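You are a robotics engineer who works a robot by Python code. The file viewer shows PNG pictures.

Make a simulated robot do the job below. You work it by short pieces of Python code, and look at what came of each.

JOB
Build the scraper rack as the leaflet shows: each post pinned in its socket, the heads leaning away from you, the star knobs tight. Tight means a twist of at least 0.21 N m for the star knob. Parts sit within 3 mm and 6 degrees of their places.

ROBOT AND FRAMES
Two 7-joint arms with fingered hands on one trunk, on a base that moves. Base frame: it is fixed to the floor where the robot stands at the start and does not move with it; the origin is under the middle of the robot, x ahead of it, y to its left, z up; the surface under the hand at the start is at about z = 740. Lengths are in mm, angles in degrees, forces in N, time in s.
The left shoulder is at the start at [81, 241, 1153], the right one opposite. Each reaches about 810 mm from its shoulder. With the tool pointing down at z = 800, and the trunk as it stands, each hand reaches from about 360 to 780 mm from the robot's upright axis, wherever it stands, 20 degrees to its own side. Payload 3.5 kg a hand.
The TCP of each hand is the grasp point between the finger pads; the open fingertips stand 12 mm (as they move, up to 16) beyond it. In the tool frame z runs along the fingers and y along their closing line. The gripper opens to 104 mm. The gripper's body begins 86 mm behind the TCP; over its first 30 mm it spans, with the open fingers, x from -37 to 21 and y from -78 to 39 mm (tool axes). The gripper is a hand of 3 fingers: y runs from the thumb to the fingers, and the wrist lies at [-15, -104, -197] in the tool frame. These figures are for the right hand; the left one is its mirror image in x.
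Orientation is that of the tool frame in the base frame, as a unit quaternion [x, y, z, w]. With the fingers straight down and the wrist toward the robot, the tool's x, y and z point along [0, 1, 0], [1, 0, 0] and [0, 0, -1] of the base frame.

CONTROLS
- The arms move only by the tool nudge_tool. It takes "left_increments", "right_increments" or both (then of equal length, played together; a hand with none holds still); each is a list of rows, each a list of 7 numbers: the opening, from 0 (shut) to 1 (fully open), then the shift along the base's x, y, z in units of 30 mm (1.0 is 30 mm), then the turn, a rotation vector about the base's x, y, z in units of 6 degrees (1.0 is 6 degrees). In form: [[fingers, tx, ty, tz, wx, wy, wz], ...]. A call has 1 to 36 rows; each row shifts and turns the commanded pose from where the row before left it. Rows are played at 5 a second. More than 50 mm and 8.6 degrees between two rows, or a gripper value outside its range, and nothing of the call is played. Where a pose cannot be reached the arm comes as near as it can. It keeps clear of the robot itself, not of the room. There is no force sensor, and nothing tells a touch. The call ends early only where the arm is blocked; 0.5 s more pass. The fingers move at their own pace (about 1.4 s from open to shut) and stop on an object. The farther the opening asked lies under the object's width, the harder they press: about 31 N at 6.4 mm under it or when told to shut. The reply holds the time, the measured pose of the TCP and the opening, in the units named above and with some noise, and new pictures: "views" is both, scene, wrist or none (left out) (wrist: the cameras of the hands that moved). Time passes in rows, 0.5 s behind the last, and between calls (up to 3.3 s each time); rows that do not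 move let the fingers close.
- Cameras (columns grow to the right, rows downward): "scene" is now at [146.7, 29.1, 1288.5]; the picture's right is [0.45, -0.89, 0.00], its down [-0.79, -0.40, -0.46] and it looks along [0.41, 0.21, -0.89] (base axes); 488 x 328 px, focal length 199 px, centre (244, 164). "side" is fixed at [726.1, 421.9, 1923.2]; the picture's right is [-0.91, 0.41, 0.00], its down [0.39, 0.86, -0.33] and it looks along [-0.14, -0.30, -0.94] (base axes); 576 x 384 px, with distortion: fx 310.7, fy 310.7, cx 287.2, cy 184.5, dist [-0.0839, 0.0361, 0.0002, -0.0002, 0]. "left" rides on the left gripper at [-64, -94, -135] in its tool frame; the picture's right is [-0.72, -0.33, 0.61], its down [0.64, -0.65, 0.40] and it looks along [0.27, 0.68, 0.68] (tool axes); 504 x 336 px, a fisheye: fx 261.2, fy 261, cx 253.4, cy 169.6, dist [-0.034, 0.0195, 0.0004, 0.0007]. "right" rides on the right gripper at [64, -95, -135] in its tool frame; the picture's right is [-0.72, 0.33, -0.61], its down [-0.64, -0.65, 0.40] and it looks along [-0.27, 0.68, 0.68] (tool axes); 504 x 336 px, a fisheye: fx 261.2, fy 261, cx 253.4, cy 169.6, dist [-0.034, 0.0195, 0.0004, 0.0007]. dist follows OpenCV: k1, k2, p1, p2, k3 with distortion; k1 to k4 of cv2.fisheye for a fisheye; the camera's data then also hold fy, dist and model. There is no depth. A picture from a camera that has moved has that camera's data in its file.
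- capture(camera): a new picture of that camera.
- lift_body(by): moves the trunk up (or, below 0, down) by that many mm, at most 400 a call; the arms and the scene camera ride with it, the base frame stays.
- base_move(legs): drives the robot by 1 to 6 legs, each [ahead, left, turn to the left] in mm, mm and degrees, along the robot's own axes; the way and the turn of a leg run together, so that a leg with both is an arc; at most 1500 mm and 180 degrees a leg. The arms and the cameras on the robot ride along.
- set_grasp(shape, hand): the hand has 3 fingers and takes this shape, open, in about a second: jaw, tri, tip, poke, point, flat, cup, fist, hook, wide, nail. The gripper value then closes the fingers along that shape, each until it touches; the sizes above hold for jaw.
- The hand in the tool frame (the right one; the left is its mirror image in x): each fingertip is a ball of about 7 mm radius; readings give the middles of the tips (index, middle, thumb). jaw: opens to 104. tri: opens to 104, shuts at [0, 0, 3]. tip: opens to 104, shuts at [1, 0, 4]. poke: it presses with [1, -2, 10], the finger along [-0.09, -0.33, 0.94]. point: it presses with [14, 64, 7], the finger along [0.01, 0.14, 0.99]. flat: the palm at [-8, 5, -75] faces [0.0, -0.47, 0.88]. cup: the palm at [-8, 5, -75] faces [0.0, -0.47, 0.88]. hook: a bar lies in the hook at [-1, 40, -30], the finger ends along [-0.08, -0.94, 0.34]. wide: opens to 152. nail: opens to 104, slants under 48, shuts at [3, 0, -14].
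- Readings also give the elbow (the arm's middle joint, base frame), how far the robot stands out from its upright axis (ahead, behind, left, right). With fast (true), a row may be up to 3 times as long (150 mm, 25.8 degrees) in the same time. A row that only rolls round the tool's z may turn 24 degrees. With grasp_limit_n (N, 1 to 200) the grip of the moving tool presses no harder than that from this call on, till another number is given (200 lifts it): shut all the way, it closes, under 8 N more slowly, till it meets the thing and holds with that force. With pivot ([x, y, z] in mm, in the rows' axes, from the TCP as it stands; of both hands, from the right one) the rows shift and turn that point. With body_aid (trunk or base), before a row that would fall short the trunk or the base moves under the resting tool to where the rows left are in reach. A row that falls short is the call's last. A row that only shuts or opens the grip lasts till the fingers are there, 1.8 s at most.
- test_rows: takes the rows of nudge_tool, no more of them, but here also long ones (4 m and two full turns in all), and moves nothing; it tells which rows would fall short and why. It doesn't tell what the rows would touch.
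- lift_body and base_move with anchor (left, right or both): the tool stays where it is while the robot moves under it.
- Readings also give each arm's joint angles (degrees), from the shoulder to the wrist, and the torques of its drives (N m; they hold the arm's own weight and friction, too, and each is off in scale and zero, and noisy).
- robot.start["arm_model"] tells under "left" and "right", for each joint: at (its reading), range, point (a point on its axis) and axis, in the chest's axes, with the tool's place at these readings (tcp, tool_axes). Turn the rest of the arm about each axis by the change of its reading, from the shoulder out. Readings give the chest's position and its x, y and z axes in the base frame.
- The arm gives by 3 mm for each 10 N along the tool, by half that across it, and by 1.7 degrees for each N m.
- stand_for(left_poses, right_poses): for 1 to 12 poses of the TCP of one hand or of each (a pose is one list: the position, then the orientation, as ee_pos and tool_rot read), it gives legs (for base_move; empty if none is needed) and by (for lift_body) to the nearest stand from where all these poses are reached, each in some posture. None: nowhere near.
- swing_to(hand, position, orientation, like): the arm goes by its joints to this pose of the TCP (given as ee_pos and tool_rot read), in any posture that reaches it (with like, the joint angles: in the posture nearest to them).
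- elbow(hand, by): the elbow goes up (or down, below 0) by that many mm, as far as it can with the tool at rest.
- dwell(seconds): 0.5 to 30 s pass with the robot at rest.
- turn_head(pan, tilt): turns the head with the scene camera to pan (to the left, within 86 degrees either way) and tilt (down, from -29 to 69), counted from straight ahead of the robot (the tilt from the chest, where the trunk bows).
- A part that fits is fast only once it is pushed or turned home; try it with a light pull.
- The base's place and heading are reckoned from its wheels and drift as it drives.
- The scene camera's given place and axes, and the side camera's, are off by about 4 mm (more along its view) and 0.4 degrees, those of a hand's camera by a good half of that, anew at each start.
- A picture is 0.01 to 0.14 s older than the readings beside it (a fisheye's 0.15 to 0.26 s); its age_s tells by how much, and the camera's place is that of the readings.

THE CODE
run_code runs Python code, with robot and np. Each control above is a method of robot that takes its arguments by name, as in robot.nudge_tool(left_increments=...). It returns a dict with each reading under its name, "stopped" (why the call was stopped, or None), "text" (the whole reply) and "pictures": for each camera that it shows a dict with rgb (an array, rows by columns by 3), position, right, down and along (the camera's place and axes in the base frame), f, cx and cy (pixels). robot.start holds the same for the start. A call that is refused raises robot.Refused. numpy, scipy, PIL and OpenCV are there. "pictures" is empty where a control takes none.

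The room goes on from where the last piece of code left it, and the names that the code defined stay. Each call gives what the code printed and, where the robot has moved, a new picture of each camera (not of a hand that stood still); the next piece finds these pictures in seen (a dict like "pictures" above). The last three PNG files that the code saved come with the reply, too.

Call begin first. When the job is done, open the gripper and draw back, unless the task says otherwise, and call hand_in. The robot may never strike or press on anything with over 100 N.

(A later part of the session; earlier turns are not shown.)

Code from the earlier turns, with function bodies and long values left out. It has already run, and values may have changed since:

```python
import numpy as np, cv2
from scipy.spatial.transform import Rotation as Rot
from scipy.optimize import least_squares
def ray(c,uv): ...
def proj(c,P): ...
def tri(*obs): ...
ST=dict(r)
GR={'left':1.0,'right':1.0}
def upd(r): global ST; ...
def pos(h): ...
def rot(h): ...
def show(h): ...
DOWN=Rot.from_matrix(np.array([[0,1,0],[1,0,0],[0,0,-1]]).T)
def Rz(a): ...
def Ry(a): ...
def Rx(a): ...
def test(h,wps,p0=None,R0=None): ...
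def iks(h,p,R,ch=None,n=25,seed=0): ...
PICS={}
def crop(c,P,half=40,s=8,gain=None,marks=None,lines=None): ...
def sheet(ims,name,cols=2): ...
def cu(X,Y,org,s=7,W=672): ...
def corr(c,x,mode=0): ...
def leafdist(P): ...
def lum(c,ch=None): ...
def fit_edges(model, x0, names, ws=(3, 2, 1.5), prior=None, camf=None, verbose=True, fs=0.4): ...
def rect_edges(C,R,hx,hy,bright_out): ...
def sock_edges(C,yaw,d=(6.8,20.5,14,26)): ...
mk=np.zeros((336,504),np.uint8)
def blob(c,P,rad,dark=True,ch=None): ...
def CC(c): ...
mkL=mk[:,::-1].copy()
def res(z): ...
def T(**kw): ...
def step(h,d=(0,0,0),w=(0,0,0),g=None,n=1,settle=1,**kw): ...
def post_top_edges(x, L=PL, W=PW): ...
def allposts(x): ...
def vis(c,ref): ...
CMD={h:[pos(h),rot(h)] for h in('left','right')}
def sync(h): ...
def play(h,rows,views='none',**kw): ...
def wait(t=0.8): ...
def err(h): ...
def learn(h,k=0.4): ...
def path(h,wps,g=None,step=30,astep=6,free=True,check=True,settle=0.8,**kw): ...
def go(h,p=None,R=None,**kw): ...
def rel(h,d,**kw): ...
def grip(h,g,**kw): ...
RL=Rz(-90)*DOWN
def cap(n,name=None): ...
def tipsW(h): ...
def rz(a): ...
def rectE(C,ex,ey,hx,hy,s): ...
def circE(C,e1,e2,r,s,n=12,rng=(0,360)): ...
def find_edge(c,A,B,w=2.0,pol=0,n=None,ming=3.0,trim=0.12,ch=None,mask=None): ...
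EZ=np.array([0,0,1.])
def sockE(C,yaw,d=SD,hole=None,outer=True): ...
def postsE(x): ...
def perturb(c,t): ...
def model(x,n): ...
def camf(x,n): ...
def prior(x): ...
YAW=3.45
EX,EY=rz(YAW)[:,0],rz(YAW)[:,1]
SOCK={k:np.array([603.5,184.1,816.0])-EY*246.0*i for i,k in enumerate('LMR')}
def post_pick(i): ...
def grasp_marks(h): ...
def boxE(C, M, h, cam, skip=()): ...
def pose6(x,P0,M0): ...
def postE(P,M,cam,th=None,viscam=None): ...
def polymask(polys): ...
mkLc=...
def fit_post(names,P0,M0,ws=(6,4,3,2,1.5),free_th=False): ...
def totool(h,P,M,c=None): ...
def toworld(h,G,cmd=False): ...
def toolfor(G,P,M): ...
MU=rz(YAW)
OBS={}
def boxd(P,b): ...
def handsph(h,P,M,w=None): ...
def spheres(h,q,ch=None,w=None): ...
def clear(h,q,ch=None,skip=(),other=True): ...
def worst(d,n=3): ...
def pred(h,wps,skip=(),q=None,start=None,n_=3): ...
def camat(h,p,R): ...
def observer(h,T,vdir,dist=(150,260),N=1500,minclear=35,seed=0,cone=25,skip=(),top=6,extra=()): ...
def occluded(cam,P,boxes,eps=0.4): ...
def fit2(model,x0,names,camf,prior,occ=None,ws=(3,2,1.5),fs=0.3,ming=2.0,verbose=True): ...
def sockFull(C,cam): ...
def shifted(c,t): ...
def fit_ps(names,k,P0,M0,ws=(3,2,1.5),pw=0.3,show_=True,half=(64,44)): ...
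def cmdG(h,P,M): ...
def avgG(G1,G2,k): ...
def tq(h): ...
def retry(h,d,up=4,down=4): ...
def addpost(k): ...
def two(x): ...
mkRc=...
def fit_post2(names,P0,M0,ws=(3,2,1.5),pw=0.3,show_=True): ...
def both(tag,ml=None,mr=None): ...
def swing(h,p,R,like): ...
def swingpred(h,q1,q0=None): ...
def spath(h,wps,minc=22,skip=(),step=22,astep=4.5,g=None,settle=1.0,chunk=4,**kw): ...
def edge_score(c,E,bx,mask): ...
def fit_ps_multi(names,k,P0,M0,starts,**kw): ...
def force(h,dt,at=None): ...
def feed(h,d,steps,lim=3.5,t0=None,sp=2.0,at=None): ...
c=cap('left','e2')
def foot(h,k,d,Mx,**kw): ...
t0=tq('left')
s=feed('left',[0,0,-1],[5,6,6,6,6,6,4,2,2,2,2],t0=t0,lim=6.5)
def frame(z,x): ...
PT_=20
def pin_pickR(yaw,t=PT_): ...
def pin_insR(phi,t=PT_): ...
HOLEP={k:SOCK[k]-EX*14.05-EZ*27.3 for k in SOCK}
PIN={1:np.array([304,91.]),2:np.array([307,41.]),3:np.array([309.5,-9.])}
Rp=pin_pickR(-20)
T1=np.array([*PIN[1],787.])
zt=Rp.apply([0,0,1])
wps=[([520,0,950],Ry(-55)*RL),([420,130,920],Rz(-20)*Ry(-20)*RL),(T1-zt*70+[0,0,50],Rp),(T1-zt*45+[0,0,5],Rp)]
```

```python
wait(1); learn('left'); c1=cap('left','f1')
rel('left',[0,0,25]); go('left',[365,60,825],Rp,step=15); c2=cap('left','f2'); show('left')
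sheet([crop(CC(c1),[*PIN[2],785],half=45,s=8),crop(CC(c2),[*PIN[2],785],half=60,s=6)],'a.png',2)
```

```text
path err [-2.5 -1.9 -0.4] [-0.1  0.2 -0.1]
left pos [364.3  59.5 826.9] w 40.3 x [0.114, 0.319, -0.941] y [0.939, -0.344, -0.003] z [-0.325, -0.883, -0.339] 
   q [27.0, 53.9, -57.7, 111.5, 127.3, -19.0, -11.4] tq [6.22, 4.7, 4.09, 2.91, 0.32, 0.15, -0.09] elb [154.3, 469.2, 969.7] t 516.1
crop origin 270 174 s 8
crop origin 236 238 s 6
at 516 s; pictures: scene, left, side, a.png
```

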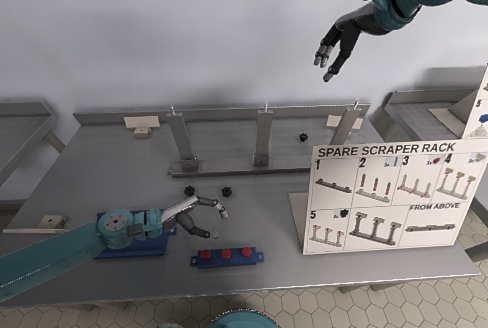

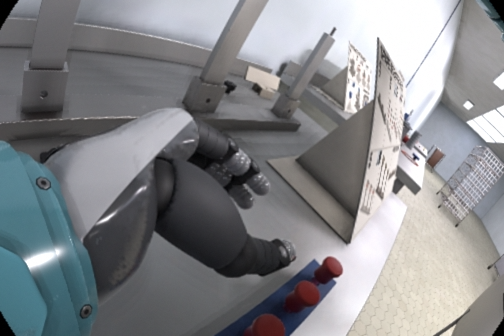

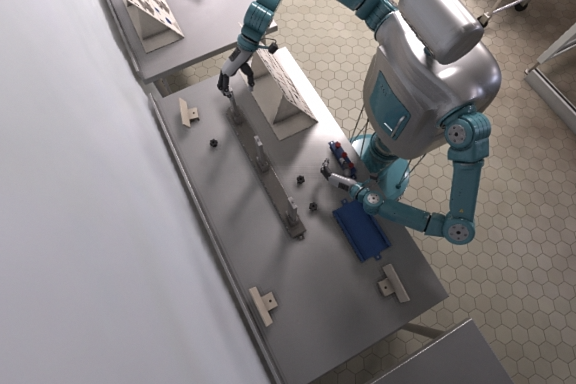

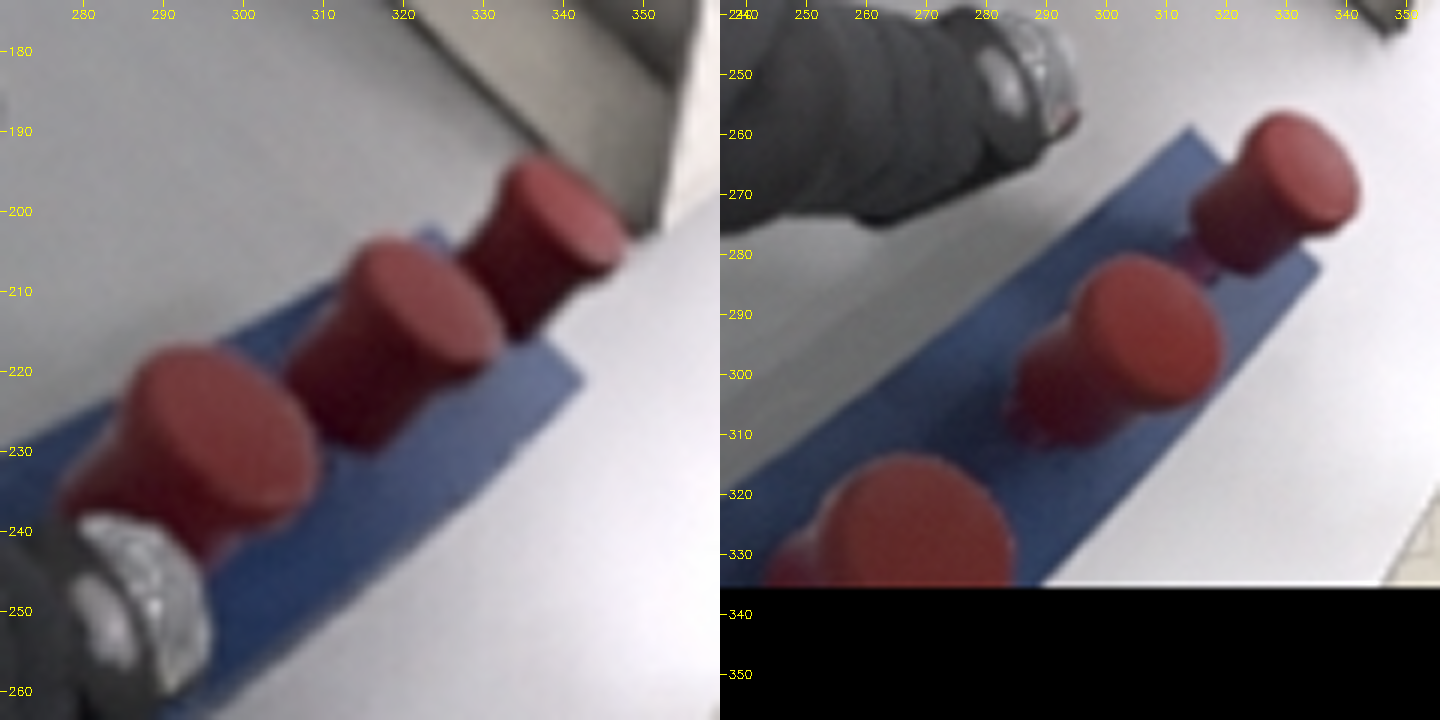

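```python
def redness(c):
    a=c['rgb'].astype(float); return (a[...,0]-(a[...,1]+a[...,2])/2)/(a.sum(2)/3+25)
def contour_pts(F,thr,roi,stepn=3):
    x0,y0,x1,y1=[int(v) for v in roi]; x0=max(x0,0);y0=max(y0,0);x1=min(x1,F.shape[1]);y1=min(y1,F.shape[0]); s=4
    if x1-x0<4 or y1-y0<4: return np.zeros((0,2))
    Z=cv2.resize(F[y0:y1,x0:x1].astype(np.float32),None,fx=s,fy=s,interpolation=cv2.INTER_LINEAR)
    cs,_=cv2.findContours((Z>thr).astype(np.uint8),cv2.RETR_EXTERNAL,cv2.CHAIN_APPROX_NONE); out=[]
    for k in cs:
        if len(k)<20: continue
        k=k[:,0,:]; k=k[(k[:,0]>1)&(k[:,1]>1)&(k[:,0]<Z.shape[1]-2)&(k[:,1]<Z.shape[0]-2)][::stepn]
        out.append((k+.5)/s-.5+[x0,y0])
    return np.vstack(out) if out else np.zeros((0,2))
def rays(c,UV): return np.array([ray(c,u) for u in UV]).reshape(-1,3)
def sdf_cyl(X,O,ax,r,z0,z1):
    v=X-O; z=v@ax; rad=np.linalg.norm(v-z[...,None]*ax,axis=-1)
    a=rad-r; b=np.abs(z-(z0+z1)/2)-(z1-z0)/2
    return np.minimum(np.maximum(a,b),0)+np.hypot(np.maximum(a,0),np.maximum(b,0))
def raymin(cam,D,f,ctr,span=30):
    lo=(ctr-cam)@D.T-span; hi=lo+2*span
    for it in range(28):
        m1=lo+(hi-lo)*0.382; m2=lo+(hi-lo)*0.618
        k=f(cam+D*m1[:,None])<f(cam+D*m2[:,None]); hi=np.where(k,m2,hi); lo=np.where(k,lo,m1)
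    return f(cam+D*((lo+hi)/2)[:,None])
def pin_sd(cam,D,O,ax,dims):
    # O: centre of the cap's top; ax: from head to tip
    r1,h1,r2,h2=dims; ctr=O+ax*h2/2
    return np.minimum(raymin(cam,D,lambda X:sdf_cyl(X,O,ax,r1,0,h1),ctr),raymin(cam,D,lambda X:sdf_cyl(X,O,ax,r2,0,h2),ctr))
VN=['p1','p2','p3','f1','f2','e1','e2','m5','l3']
data=[]
for n in VN:
    c=CC(PICS[n]); F=redness(c); uv=proj(c,[[*PIN[i],785] for i in(1,2,3)])
    pts=contour_pts(F,0.28,[uv[:,0].min()-25,uv[:,1].min()-25,uv[:,0].max()+25,uv[:,1].max()+25]); data.append((c,rays(c,pts))); print(n,len(pts),end='; ')
def res(x):
    out=[]
    for j,(c,D) in enumerate(data):
        cam=c['position']+x[11+3*j:14+3*j]
        out.append(np.min([pin_sd(cam,D,np.array([x[2*i],x[2*i+1],x[6]]),-EZ,x[7:11]) for i in range(3)],axis=0))
    return np.r_[np.concatenate(out),x[11:]*np.repeat([.6,.6,.6,2,2,2,2,2,.6],3)]
x0=np.r_[PIN[1],PIN[2],PIN[3],796.5,9.7,4,8,24,np.zeros(3*len(VN))]
s=least_squares(res,x0,loss='soft_l1',f_scale=0.3,diff_step=None,x_scale=1,max_nfev=15,jac=lambda x:np.array([(res(x+0.05*e)-res(x-0.05*e))/0.1 for e in np.eye(len(x))]).T)
print(); print(np.round(s.x[:11],2).tolist(),np.median(np.abs(s.fun))); print(s.x[11:].reshape(-1,3))
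o={'f1':(270,174),'f2':(236,238)}
print('holder corner',tri((CC(c1),cu(584,381,o['f1'],8,720)),(CC(c2),cu(1322,268,o['f2'],6,720))))
```

```text
p1 259; p2 301; p3 308; f1 229; f2 299; e1 188; e2 187; m5 166; l3 143; 
[303.96, 90.84, 307.05, 40.51, 309.93, -10.68, 797.32, 16.53, -0.0, 6.81, 17.62] 0.0005418823791387695
[[ 0.   0.  -0. ]
 [-0.2  1.9  0.4]
 [ 0.3 -0.4  5.4]
 [-0.1  0.1 -0.1]
 [ 1.4 -1.   1.7]
 [ 0.5 -0.1 -0. ]
 [-0.  -0.  -0.2]
 [-0.5 -0.   0.6]
 [-1.3 -0.  -0.3]]
holder corner (array([292.9, -32.6, 770.8]), [0.8, 1.0])
at 516 s; pictures: none, as the robot has not moved
```

```python
def numjac(f,h=0.05): return lambda x:np.array([(f(x+h*e)-f(x-h*e))/(2*h) for e in np.eye(len(x))]).T
lo=np.full(len(x0),-np.inf); hi=-lo.copy(); lo[7:11]=[8,3,6,15]; hi[7:11]=[11.5,7,9,30]
s=least_squares(res,x0,loss='soft_l1',f_scale=0.3,max_nfev=15,jac=numjac(res),bounds=(lo,hi))
print(np.round(s.x[:11],2).tolist(),np.median(np.abs(s.fun))); print(s.x[11:].reshape(-1,3))
def cyl_lines(O,ax,r,z0,z1,cam=None):
    e1=np.cross(ax,[0.3,0.5,0.8]); e1/=np.linalg.norm(e1); e2=np.cross(ax,e1); a=np.linspace(0,2*np.pi,33)
    L=[O+ax*z+r*(np.outer(np.cos(a),e1)+np.outer(np.sin(a),e2)) for z in (z0,z1)]
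    if cam is not None:
        n=np.cross(ax,cam-O); n/=np.linalg.norm(n); L+=[np.array([O+ax*z0+sg*r*n,O+ax*z1+sg*r*n]) for sg in(-1,1)]
    return L
x=s.x; ims=[]
for n,j in (('f1',3),('f2',4)):
    c=shifted(CC(PICS[n]),x[11+3*j:14+3*j]); L=[]
    for i in range(3):
        O=np.array([x[2*i],x[2*i+1],x[6]]); L+=cyl_lines(O,-EZ,x[7],0,x[8],c['position'])+cyl_lines(O,-EZ,x[9],x[8],x[10],c['position'])
    ims.append(crop(c,[*PIN[2],785],half=45,s=8,lines=L))
sheet(ims,'a.png')
```

```text
[303.77, 90.07, 306.8, 41.2, 309.68, -7.38, 798.57, 10.4, 3.0, 7.14, 19.39] 0.2667138814042905
[[-0.7  1.2 -4.9]
 [ 0.8  3.5 -5.8]
 [ 1.6  5.8 -5.8]
 [-0.  -0.2  0.1]
 [ 1.2 -1.5 -1.4]
 [ 0.2  0.1  0.4]
 [-0.2  0.1  0. ]
 [-0.8 -0.1 -0. ]
 [-1.2  4.   2.7]]
crop origin 270 175 s 8
crop origin 252 255 s 8
at 516 s; pictures: a.png
```

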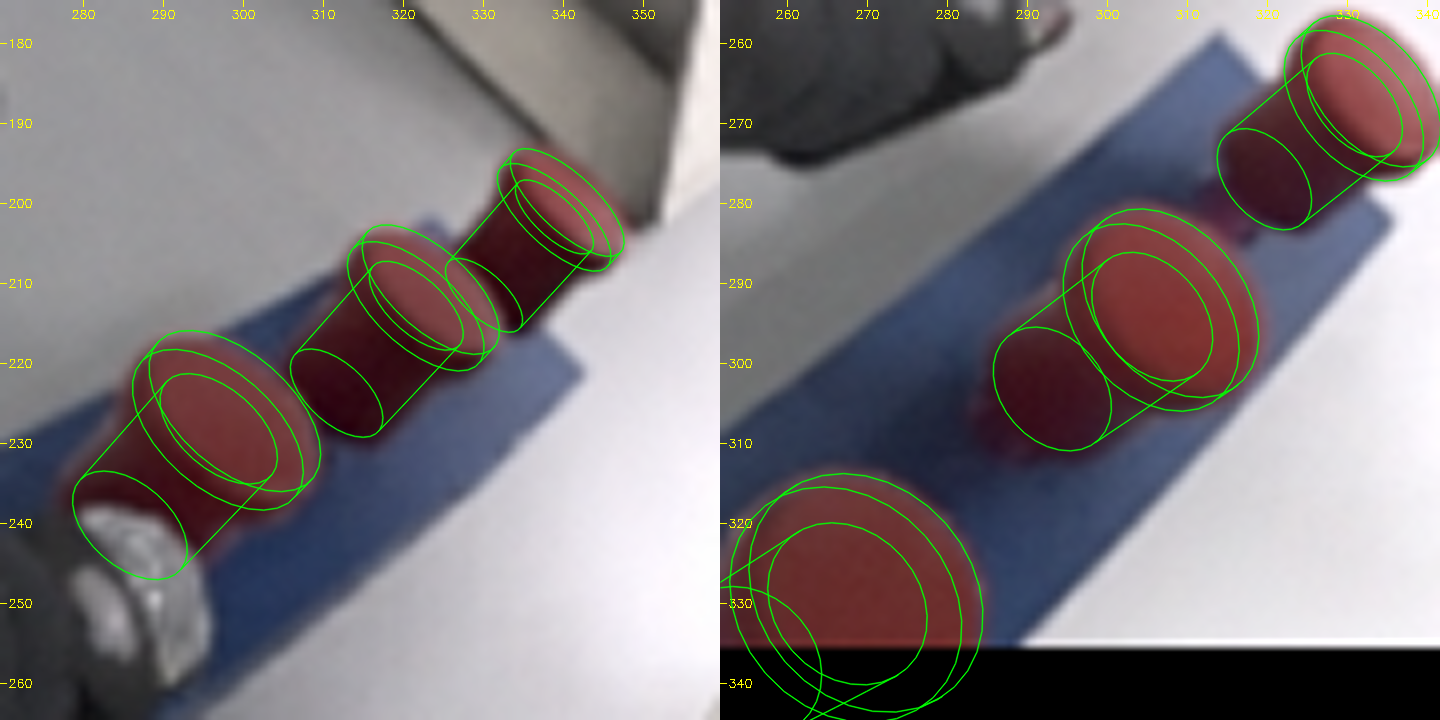

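```python
go('left',[370,130,880],Rp,step=15)
ims=[]
for shp in ('tri','tip'):
    upd(robot.set_grasp(shape=shp,hand='left')); GR['left']=1.0; print(shp,ST['left_fingertips'],ST['left_gripper_width'])
    for g in (0.3,0.15,0.0):
        grip('left',g); 
        if g==0.15: c=cap('left'); s_=cap('scene'); ims+=[crop(CC(c),pos('left'),half=70,s=4,marks=tipsW('left')),crop(s_,pos('left'),half=35,s=8)]
sheet(ims,'a.png',2)
```

```text
path err [-3.2 -0.4  0.7] [-0.   0.1 -0.2]
tri [[-7.7, 57.2, 2.6], [8.9, 58.1, 4.3], [0.0, -59.7, 2.1]] 102.7
left width 32.5 tips [[-8.4, 22.5, 3.1], [8.5, 22.8, 3.7], [-0.2, -23.7, 3.2]]
left width 15.6 tips [[-8.3, 14.7, 4.2], [9.0, 14.5, 5.2], [0.4, -16.6, 3.5]]
crop origin 195 148 s 4
crop origin 152 181 s 8
left width 0.2 tips [[-8.2, 5.1, 3.3], [8.6, 0.9, 2.8], [0.8, 1.3, 0.6]]
tip [[-0.4, 56.3, 3.1], [8.9, -4.4, -43.8], [0.9, -54.1, 3.1]] 92.0
left width 28.5 tips [[0.2, 22.1, 4.5], [9.0, -3.8, -46.7], [0.6, -24.1, 2.9]]
left width 15.9 tips [[-0.2, 14.0, 4.1], [9.2, -3.6, -46.8], [-0.1, -15.7, 3.1]]
crop origin 195 148 s 4
crop origin 152 181 s 8
left width 0.0 tips [[-2.6, 3.7, 2.9], [8.6, -4.6, -54.2], [5.1, 0.3, 0.6]]
at 532 s; pictures: scene, left, side, a.png
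```

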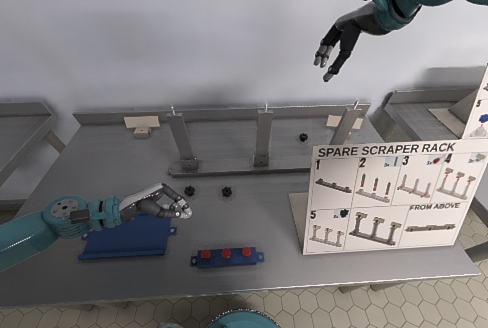

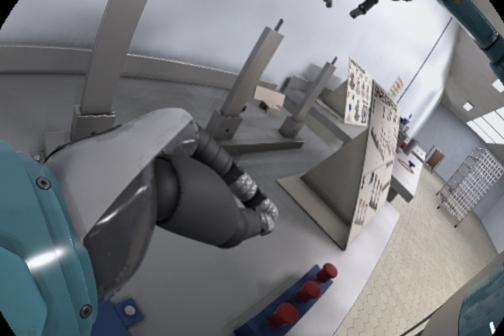

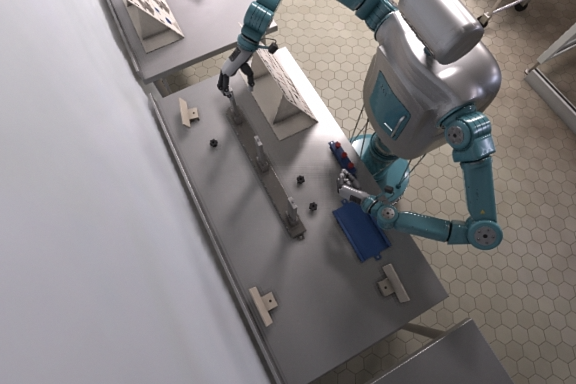

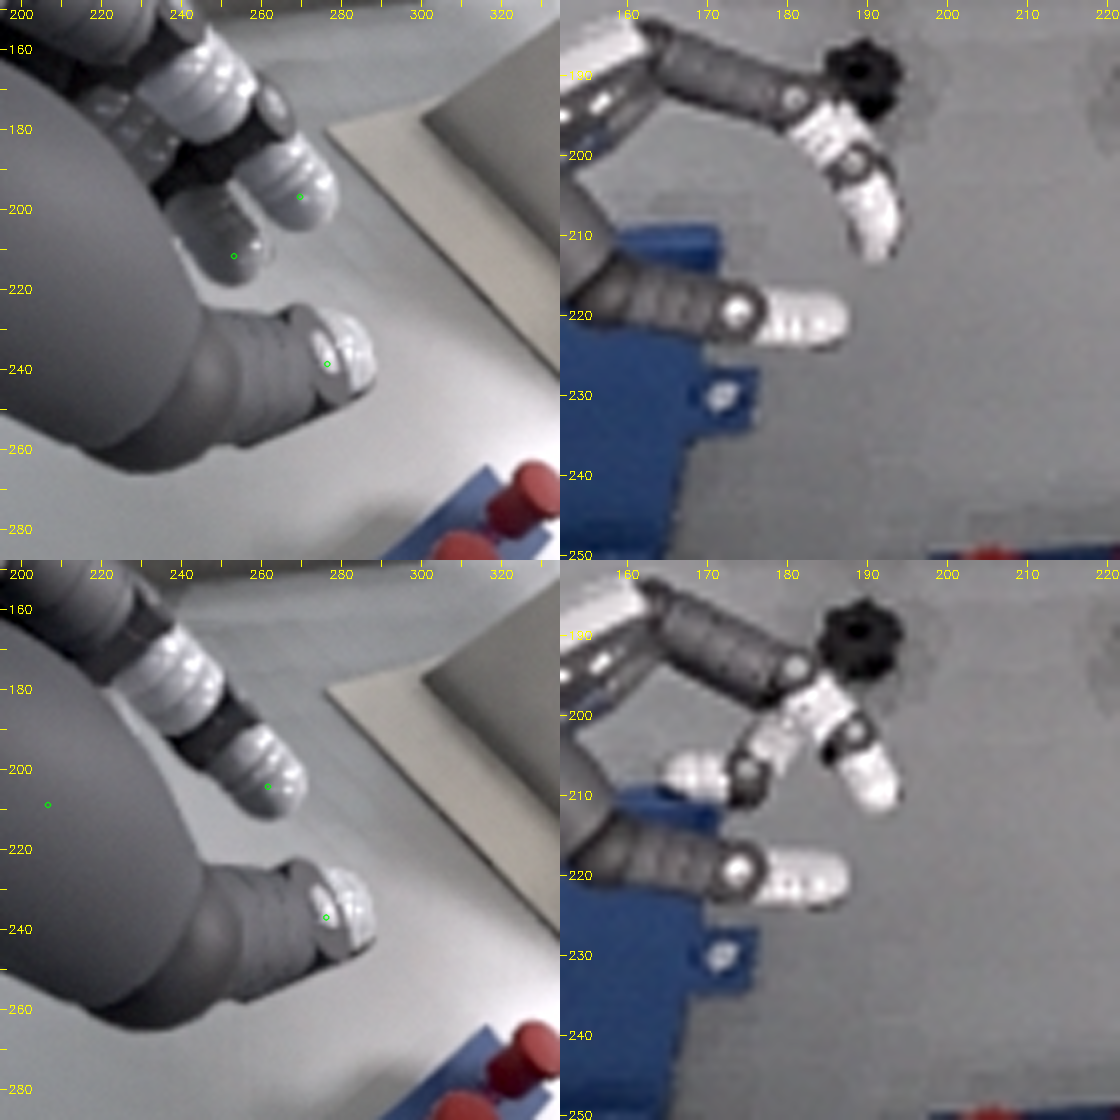

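```python
upd(robot.set_grasp(shape='tri',hand='left')); GR['left']=1.0; grip('left',0.33)
PIN={1:np.array([303.8,90.3]),2:np.array([306.8,40.6]),3:np.array([309.8,-9.])}
PT_=25; Rp=pin_pickR(-20,PT_); zt=Rp.apply([0,0,1])
def pin_tcp(i,R): return np.array([*PIN[i],788.])-R.apply([0,0,3.7])
T1=pin_tcp(1,Rp); zh=np.array([zt[0],zt[1],0])/np.hypot(zt[0],zt[1])
path('left',[(T1-zh*50+[0,0,30],Rp),(T1-zh*28+[0,0,3],Rp)],step=15); show('left')
ob=observer('right',[304,90,788],[-0.55,0.75,-0.35],dist=(140,260),N=4000,minclear=28,cone=35)
```

```text
left width 33.0 tips [[-9.4, 23.5, 4.3], [8.7, 24.3, 3.9], [-0.6, -26.3, 3.8]]
left pos [317.  119.6 791.5] w 33.0 x [0.148, 0.397, -0.906] y [0.941, -0.339, 0.004] z [-0.305, -0.853, -0.424] 
   q [8.9, 61.4, -46.0, 113.5, 136.0, -22.1, -29.8] tq [3.97, 6.56, 3.37, 3.04, 0.34, -0.08, -0.09] elb [98.0, 497.9, 992.1] t 538.5
42 [230.3  78.5 809.1] {'d': 142, 'ang': 7, 'uv': array([133., 245.]), 'cl': {'pins': 28, 'arm': 39, 'leaf': 43}, 'q': array([  93.,   11., -125.,  105.,  -35.,   38.,  -12.]), 'z': [-0.24, 0.87, -0.44]}
47 [255.8 113.  838. ] {'d': 149, 'ang': 12, 'uv': array([151., 161.]), 'cl': {'arm': 37, 'pins': 46, 'leaf': 49}, 'q': array([  92.,   14., -122.,  109.,  -32.,   26.,  -13.]), 'z': [-0.05, 0.95, -0.32]}
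48 [232.4  87.1 861.5] {'d': 168, 'ang': 19, 'uv': array([ 90., 195.]), 'cl': {'leaf': 63, 'pins': 68, 'arm': 71}, 'q': array([  98.,   16., -124.,  114.,  -26.,   29.,   -9.]), 'z': [-0.11, 0.91, -0.39]}
50 [213.7  69.2 858.6] {'d': 143, 'ang': 20, 'uv': array([ 76., 141.]), 'cl': {'leaf': 41, 'pins': 60, 'table': 89}, 'q': array([  95.,   12., -123.,  104.,  -26.,   50.,  -36.]), 'z': [-0.48, 0.85, -0.22]}
50 [238.1  79.8 831.1] {'d': 163, 'ang': 14, 'uv': array([129., 181.]), 'cl': {'pins': 42, 'table': 53, 'leaf': 56}, 'q': array([  93.,   19., -125.,  116.,  -44.,   23.,  -19.]), 'z': [-0.13, 0.96, -0.25]}
55 [264.4  84.5 868.5] {'d': 184, 'ang': 13, 'uv': array([115., 206.]), 'cl': {'leaf': 39, 'pins': 63, 'arm': 67}, 'q': array([ 101.,   11., -124.,  102.,  -14.,   46.,   -4.]), 'z': [-0.19, 0.83, -0.52]}
at 539 s; pictures: scene, left, side
```

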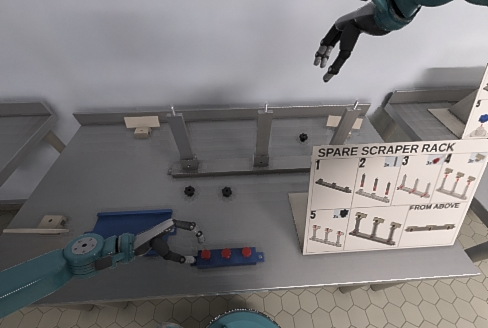

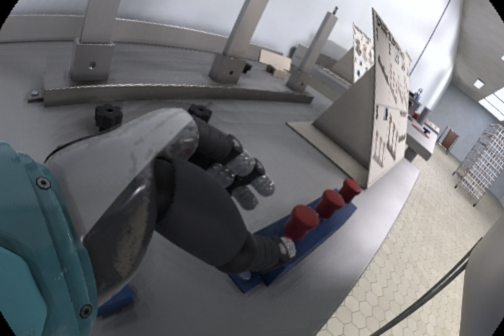

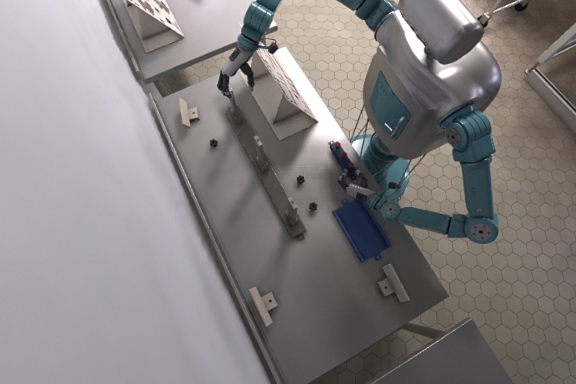

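```python
PD=(10.2,3.6,7.8,20.3)
def pin_lines(O,ax,cam,SL_=None):
    L=cyl_lines(O,ax,PD[0],0,PD[1],cam)+cyl_lines(O,ax,PD[2],PD[1],PD[3],cam)
    if SL_: L+=cyl_lines(O,ax,SL_[0],PD[3],SL_[1],cam)
    return L
c=cap('left','g0'); c0=CC(c)
go('left',T1,Rp,step=6,free=False); c=cap('left','g1'); c1=CC(c); O=np.array([*PIN[1],798.2]); print(err('left')); print(tipsW('left')-O)
sheet([crop(k,O-[0,0,10],half=45,s=8,lines=pin_lines(O,-EZ,k['position']),marks=k['tp']+k['tR'].apply(k['tips'])) for k in (c0,c1)],'a.png')
```

```text
(array([-0.2,  2.1, -0.7]), array([-0. , -0.3,  0.2]))
[[ 20.3 -10.1  -2.5]
 [ 23.9  -2.8 -18.7]
 [-25.1  10.7 -10.5]]
crop origin 255 177 s 8
crop origin 225 172 s 8
at 541 s; pictures: scene, left, side, a.png
```

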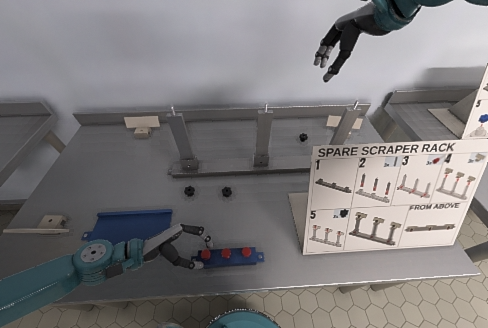

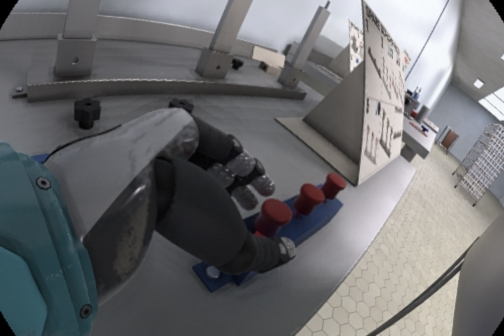

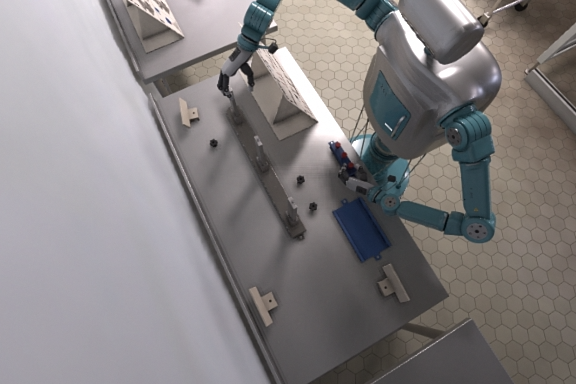

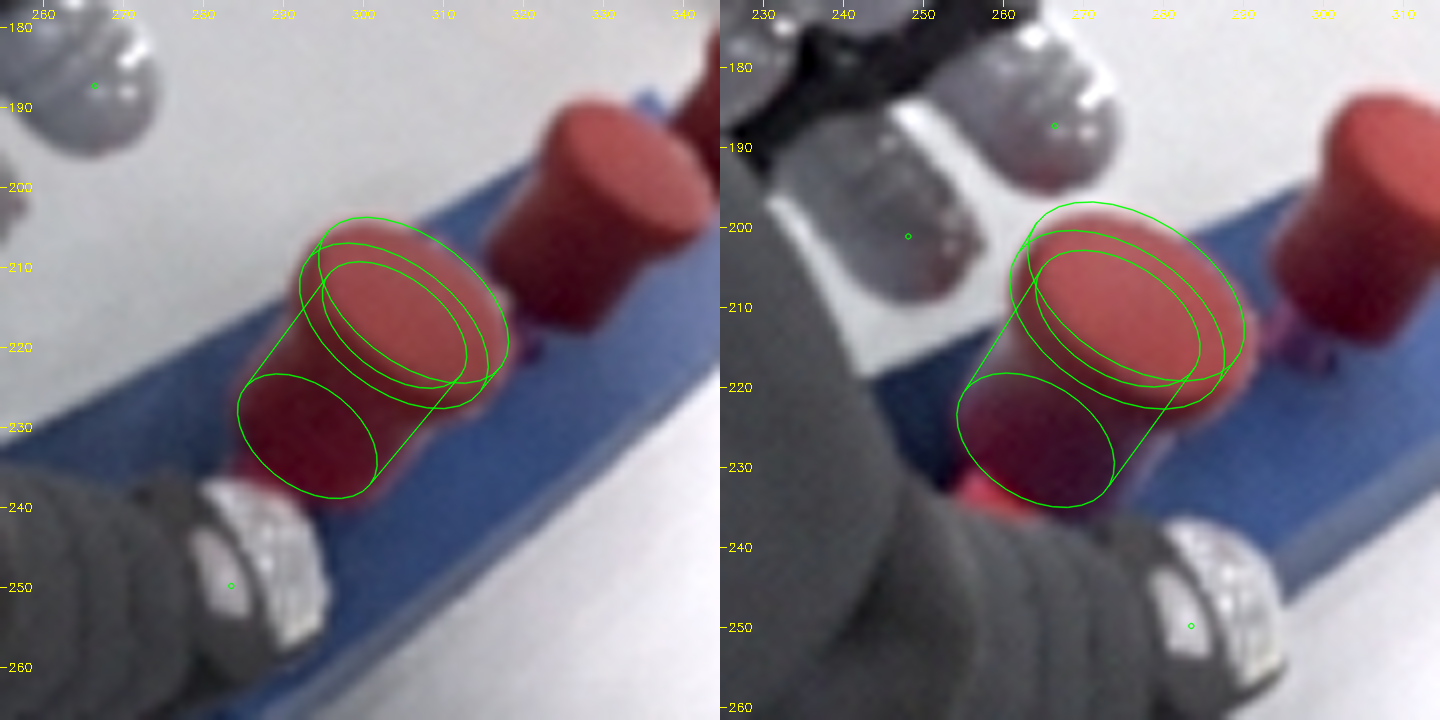

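```python
rel('left',zh*2.6,free=False); grip('left',0.24); c=cap('left','g2'); c0=CC(c); print(tipsW('left')-O)
t0=tq('left')
grip('left',0.0,grasp_limit_n=12); wait(0.5); print(force('left',tq('left')-t0)); c=cap('left','g3'); c1=CC(c); print(tipsW('left')-O)
sheet([crop(k,O-[0,0,10],half=45,s=8,lines=pin_lines(O,-EZ,k['position']),marks=k['tp']+k['tR'].apply(k['tips'])) for k in (c0,c1)],'a.png')
```

```text
path err [ 0.8  3.2 -1.4] [-0.  -0.3  0.2]
left width 24.6 tips [[-8.9, 20.0, 3.6], [8.8, 20.3, 4.3], [0.3, -20.0, 3.7]]
[[ 17.5  -9.5  -3.4]
 [ 20.2  -3.2 -19.7]
 [-18.8   7.6 -11.9]]
left width 11.3 tips [[-8.8, 15.5, 5.0], [7.9, 13.1, 4.4], [-0.7, -14.0, 3.7]]
[-0.3  0.1 -0.9]
[[ 12.8  -9.   -4.2]
 [ 13.1  -1.1 -19.1]
 [-13.4   5.3 -11.1]]
crop origin 225 172 s 8
crop origin 225 172 s 8
at 546 s; pictures: scene, left, side, a.png
```

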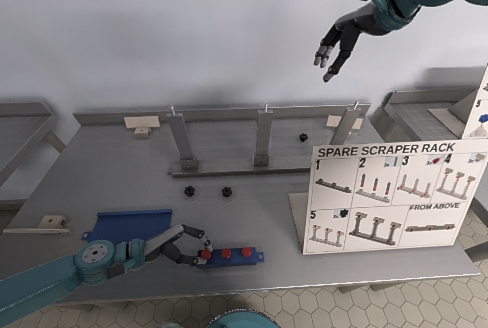

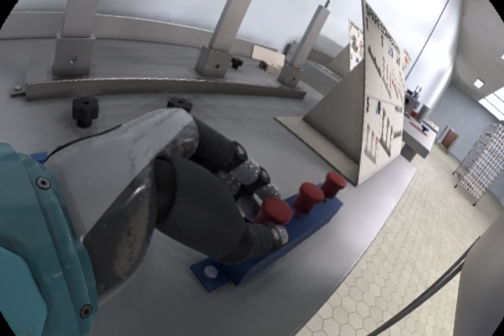

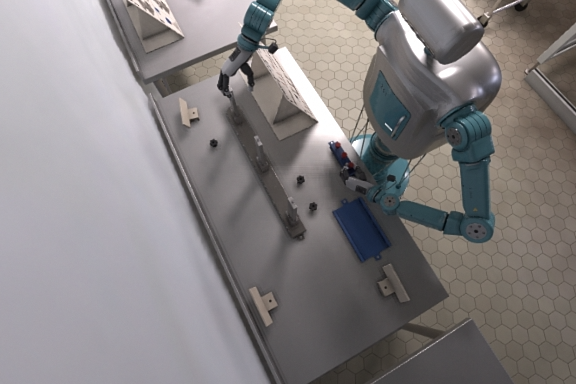

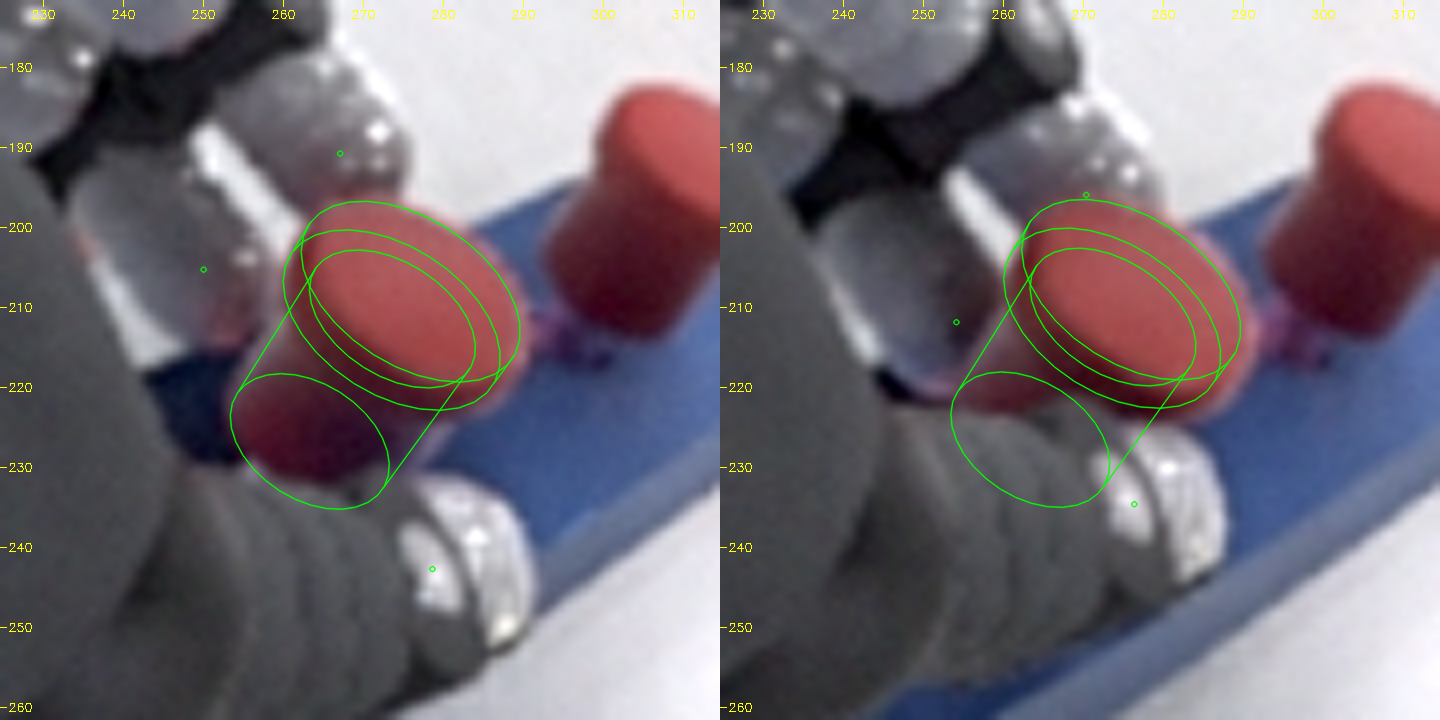

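```python
t0=tq('left'); ims=[]
for st in (8,10,10,12):
    rel('left',[0,0,st],step=2.5,free=False,check=False); c=cap('left'); print(force('left',tq('left')-t0),ST['left_fingertips'],ST['left_gripper_width'])
    ims.append(crop(c,[268,225],half=48,s=6))
sheet(ims,'a.png',2)
```

```text
[0.1 0.6 0.4] [[-8.8, 15.5, 5.0], [7.9, 13.1, 4.4], [-0.1, -15.6, 3.5]] 10.5
crop origin 220 177 s 6
[-0.2  1.   0.6] [[-8.8, 15.5, 5.0], [7.9, 13.1, 4.4], [-0.1, -15.6, 3.5]] 10.5
crop origin 220 177 s 6
[0.  0.1 0.9] [[-8.8, 15.5, 5.0], [7.9, 13.1, 4.4], [-0.1, -15.6, 3.5]] 10.4
crop origin 220 177 s 6
  path err [ 1.8  2.1 -1.6] [-0.  -0.3  0.2]
[-0.5  0.2  0.8] [[-8.8, 15.5, 5.0], [7.9, 13.1, 4.4], [-0.1, -15.6, 3.5]] 10.4
crop origin 220 177 s 6
at 554 s; pictures: scene, left, side, a.png
```

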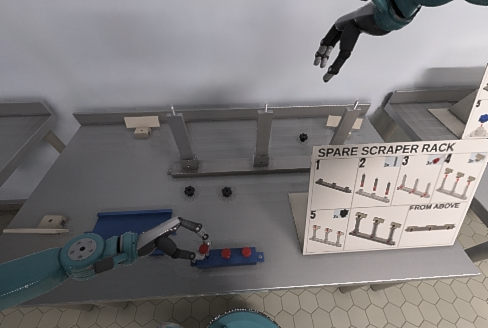

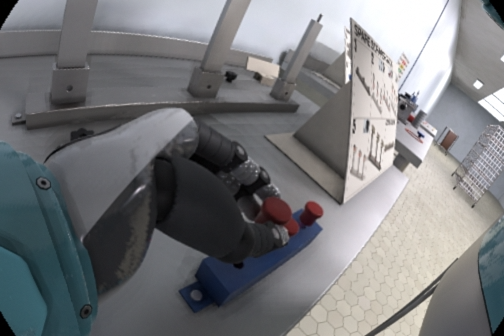

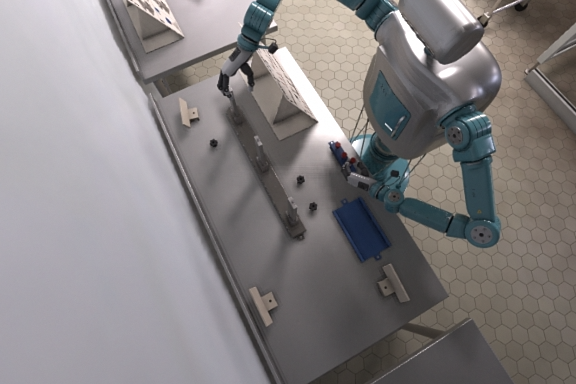

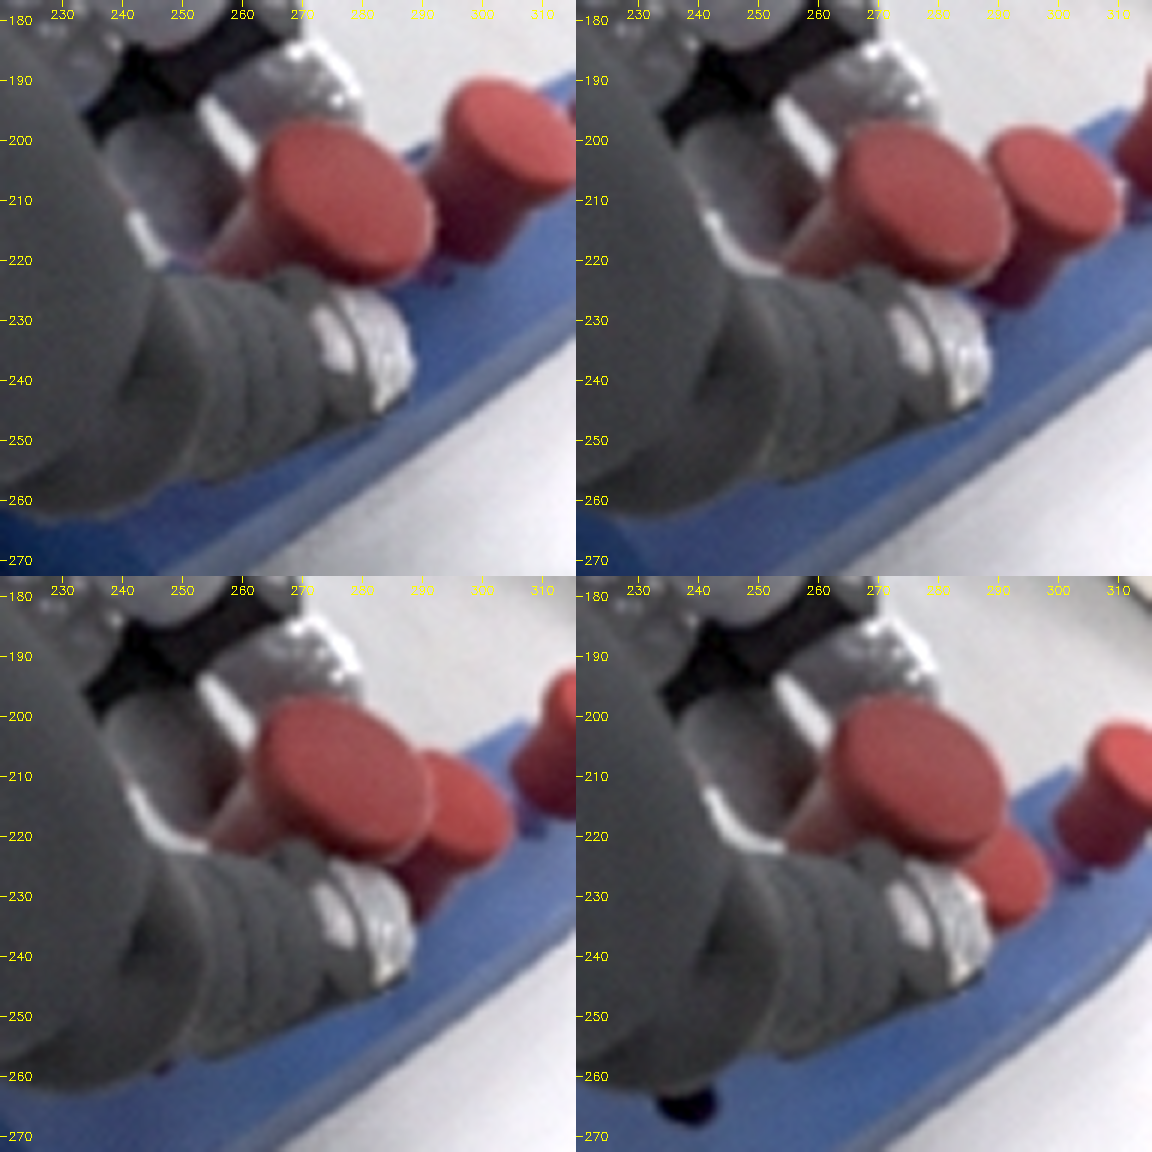

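```python
GP=(CMD['left'][1].inv().apply(np.array([*PIN[1],798.2+40])-pos('left')), CMD['left'][1].inv().apply(-EZ)); print(GP)
def pin_world(h,GP,cmd=False):
    tp,tR=CMD[h] if cmd else (pos(h),rot(h)); return tp+tR.apply(GP[0]),tR.apply(GP[1])
def pin_tool(GP,O,Rn,ax=None):
    ax=EX if ax is None else ax
    R=Rot.align_vectors([ax],[Rn.apply(GP[1])])[0]*Rn; return np.array(O)-R.apply(GP[0]),R
RI=pin_insR(5,25)
p1,R1=pin_tool(GP,HOLEP['L']-EX*100+[0,0,70],RI)
wps=[(CMD['left'][0]+[0,0,50],CMD['left'][1]),([420,170,900],Rz(-10)*Rx(-35)*RL),(p1,R1)]
print(pred('left',wps+[pin_tool(GP,HOLEP['L']-EX*25,RI)],skip=('rail','sockL')),test('left',wps+[pin_tool(GP,HOLEP['L']-EX*25,RI)])[:200])
spath('left',wps,minc=10)
ob=observer('right',HOLEP['L']-EX*15,[0.4,0.8,-0.45],dist=(140,260),N=5000,minclear=25,cone=30)
```

```text
(array([-10.7,  -1. ,  -1.3]), array([0.9, 0. , 0.4]))
({'postL': 2, 'table': 36, 'kA': 39}, 0, [50, 41, -49, 87, 82, -49, -73]) every row is in reach
left fingertips at the last pose, as now bent (base frame): [[569.0, 165.0, 786.0], [583.0, 169.0, 794.0], [574.0, 196.0, 789.0]]
left clear {'pins': 64, 'kA': 77, 'postL': 79} q [47.1, 55.2, -47.4, 113.5, 76.7, -50.1, -52.3]
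70 [624.   45.3 860.5] {'d': 236, 'ang': 23, 'uv': array([113.,  73.]), 'cl': {'postM': 46, 'arm': 60, 'sockM': 63}, 'q': array([ 109.,   -3., -129.,   72., -121.,   35., -121.]), 'z': [0.25, -0.18, -0.95]}
71 [581.2  86.6 815.5] {'d': 239, 'ang': 13, 'uv': array([200., 130.]), 'cl': {'leaf': 25, 'postL': 26, 'sockL': 30}, 'q': array([ 105.,   -3., -137.,   69., -103.,    5., -138.]), 'z': [0.11, 0.12, -0.99]}
82 [610.8  62.7 856.1] {'d': 251, 'ang': 21, 'uv': array([108., 152.]), 'cl': {'leaf': 25, 'postM': 31, 'rail': 71}, 'q': array([ 102.,    7., -121.,   77., -136.,   26., -100.]), 'z': [0.13, 0.19, -0.97]}
83 [425.9 176.5 835.8] {'d': 249, 'ang': 16, 'uv': array([ 71., 207.]), 'cl': {'pins': 27, 'arm': 29, 'cradle': 45}, 'q': array([  99.,   -5., -138.,  100.,  -36.,  -32.,    6.]), 'z': [0.66, 0.75, -0.02]}
95 [422.9 123.7 810.4] {'d': 258, 'ang': 29, 'uv': array([ 82., 150.]), 'cl': {'table': 28, 'kB': 50, 'arm': 54}, 'q': array([  96.,   -1., -116.,  100., -122.,   59.,   27.]), 'z': [0.23, 0.76, -0.6]}
98 [448.6 149.9 814.8] {'d': 251, 'ang': 35, 'uv': array([127., 148.]), 'cl': {'kA': 32, 'table': 33, 'arm': 33}, 'q': array([  92.,   -5., -113.,   94., -130.,   63.,   26.]), 'z': [0.31, 0.76, -0.57]}
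at 566 s; pictures: scene, left, side
```

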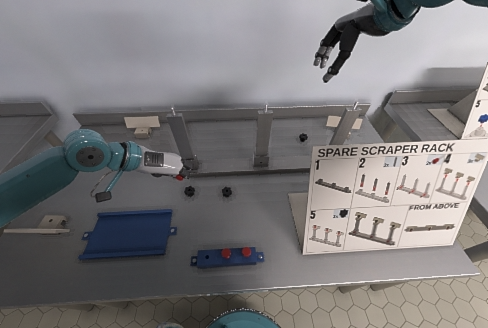

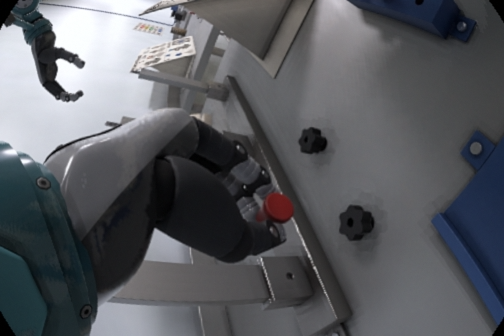

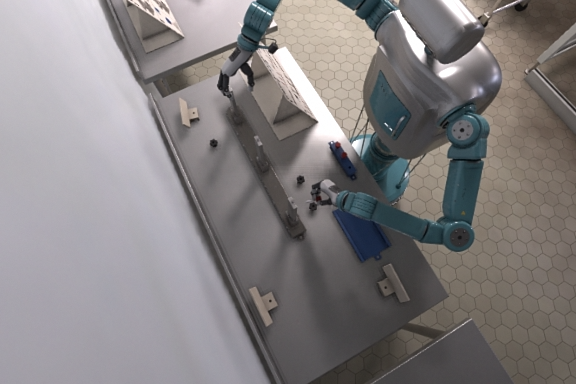

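```python
def mix(a,b,t): return a[0]+(b[0]-a[0])*t, Rot.from_rotvec((b[1]*a[1].inv()).as_rotvec()*t)*a[1]
p,R=mix(ob[0],ob[1],0.4)
wps=[([600,-100,1120],Rz(30)*DOWN),([600,50,1080],R),(p,R)]
print(pred('right',wps)); spath('right',wps,g=0.2,minc=20)
MASK={'left':mkLc,'right':mkRc}
a,b=both('h1'); O,ax=pin_world('left',GP)
sheet([crop(CC(b),O+ax*30,half=60,s=8,lines=pin_lines(O,ax,b['position']))],'a.png',1)
```

```text
({'leaf': 44, 'postM': 44, 'postL': 50}, 0, [105, 1, -125, 73, -121, 28, -127])
right clear {'leaf': 34, 'postM': 42, 'postL': 55} q [100.3, 4.0, -117.2, 73.3, -123.9, 32.8, -132.6]
crop origin 74 -38 s 8
at 575 s; pictures: scene, right, side, a.png
```

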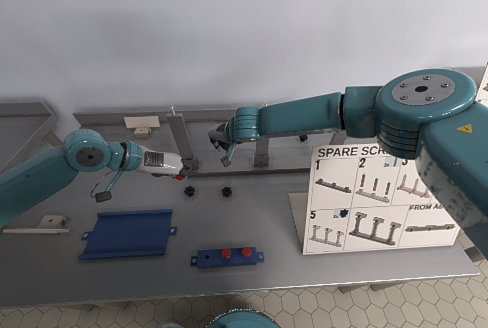

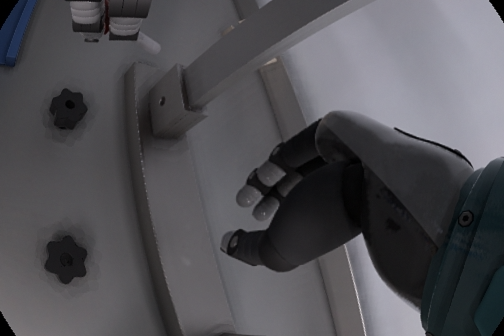

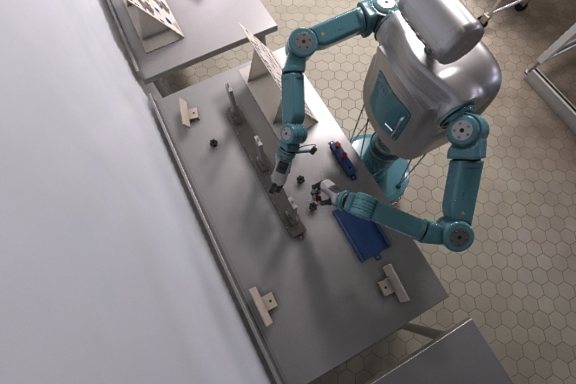

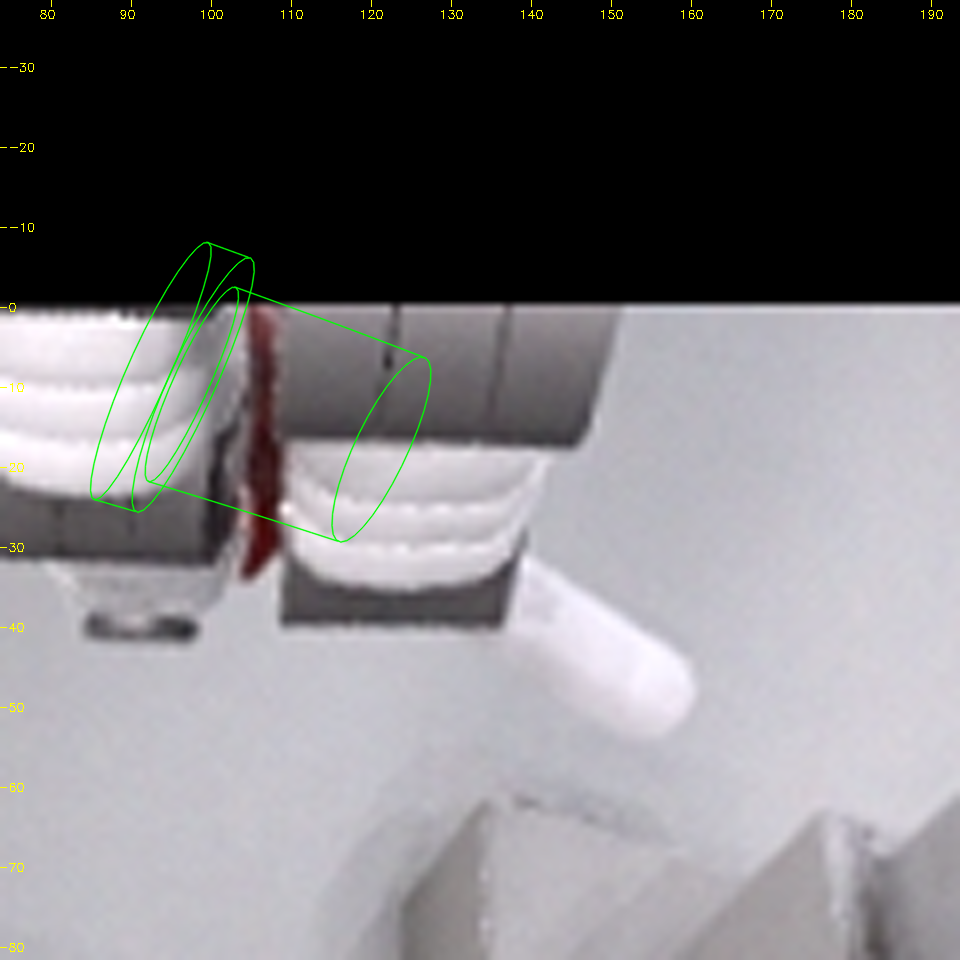

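```python
print(ST['left_fingertips'])
ims=[crop(PICS['g3'],[268,215],half=40,s=6),crop(a,[268,215],half=40,s=6)]
wait(3); c=cap('left'); ims.append(crop(c,[268,215],half=40,s=6)); print(ST['left_fingertips'])
ims.append(crop(b,[140,40],half=40,s=6)); ims.append(crop(cap('right'),[140,40],half=40,s=6))
sheet(ims,'a.png',3)
```

```text
[[-8.1, 13.6, 4.2], [8.7, 11.1, 3.3], [-0.2, -12.9, 2.7]]
crop origin 228 175 s 6
crop origin 228 175 s 6
crop origin 228 175 s 6
[[-8.1, 13.6, 4.2], [8.7, 11.1, 3.3], [-0.2, -12.9, 2.7]]
crop origin 100 0 s 6
crop origin 100 0 s 6
at 578 s; pictures: scene, side, a.png
```

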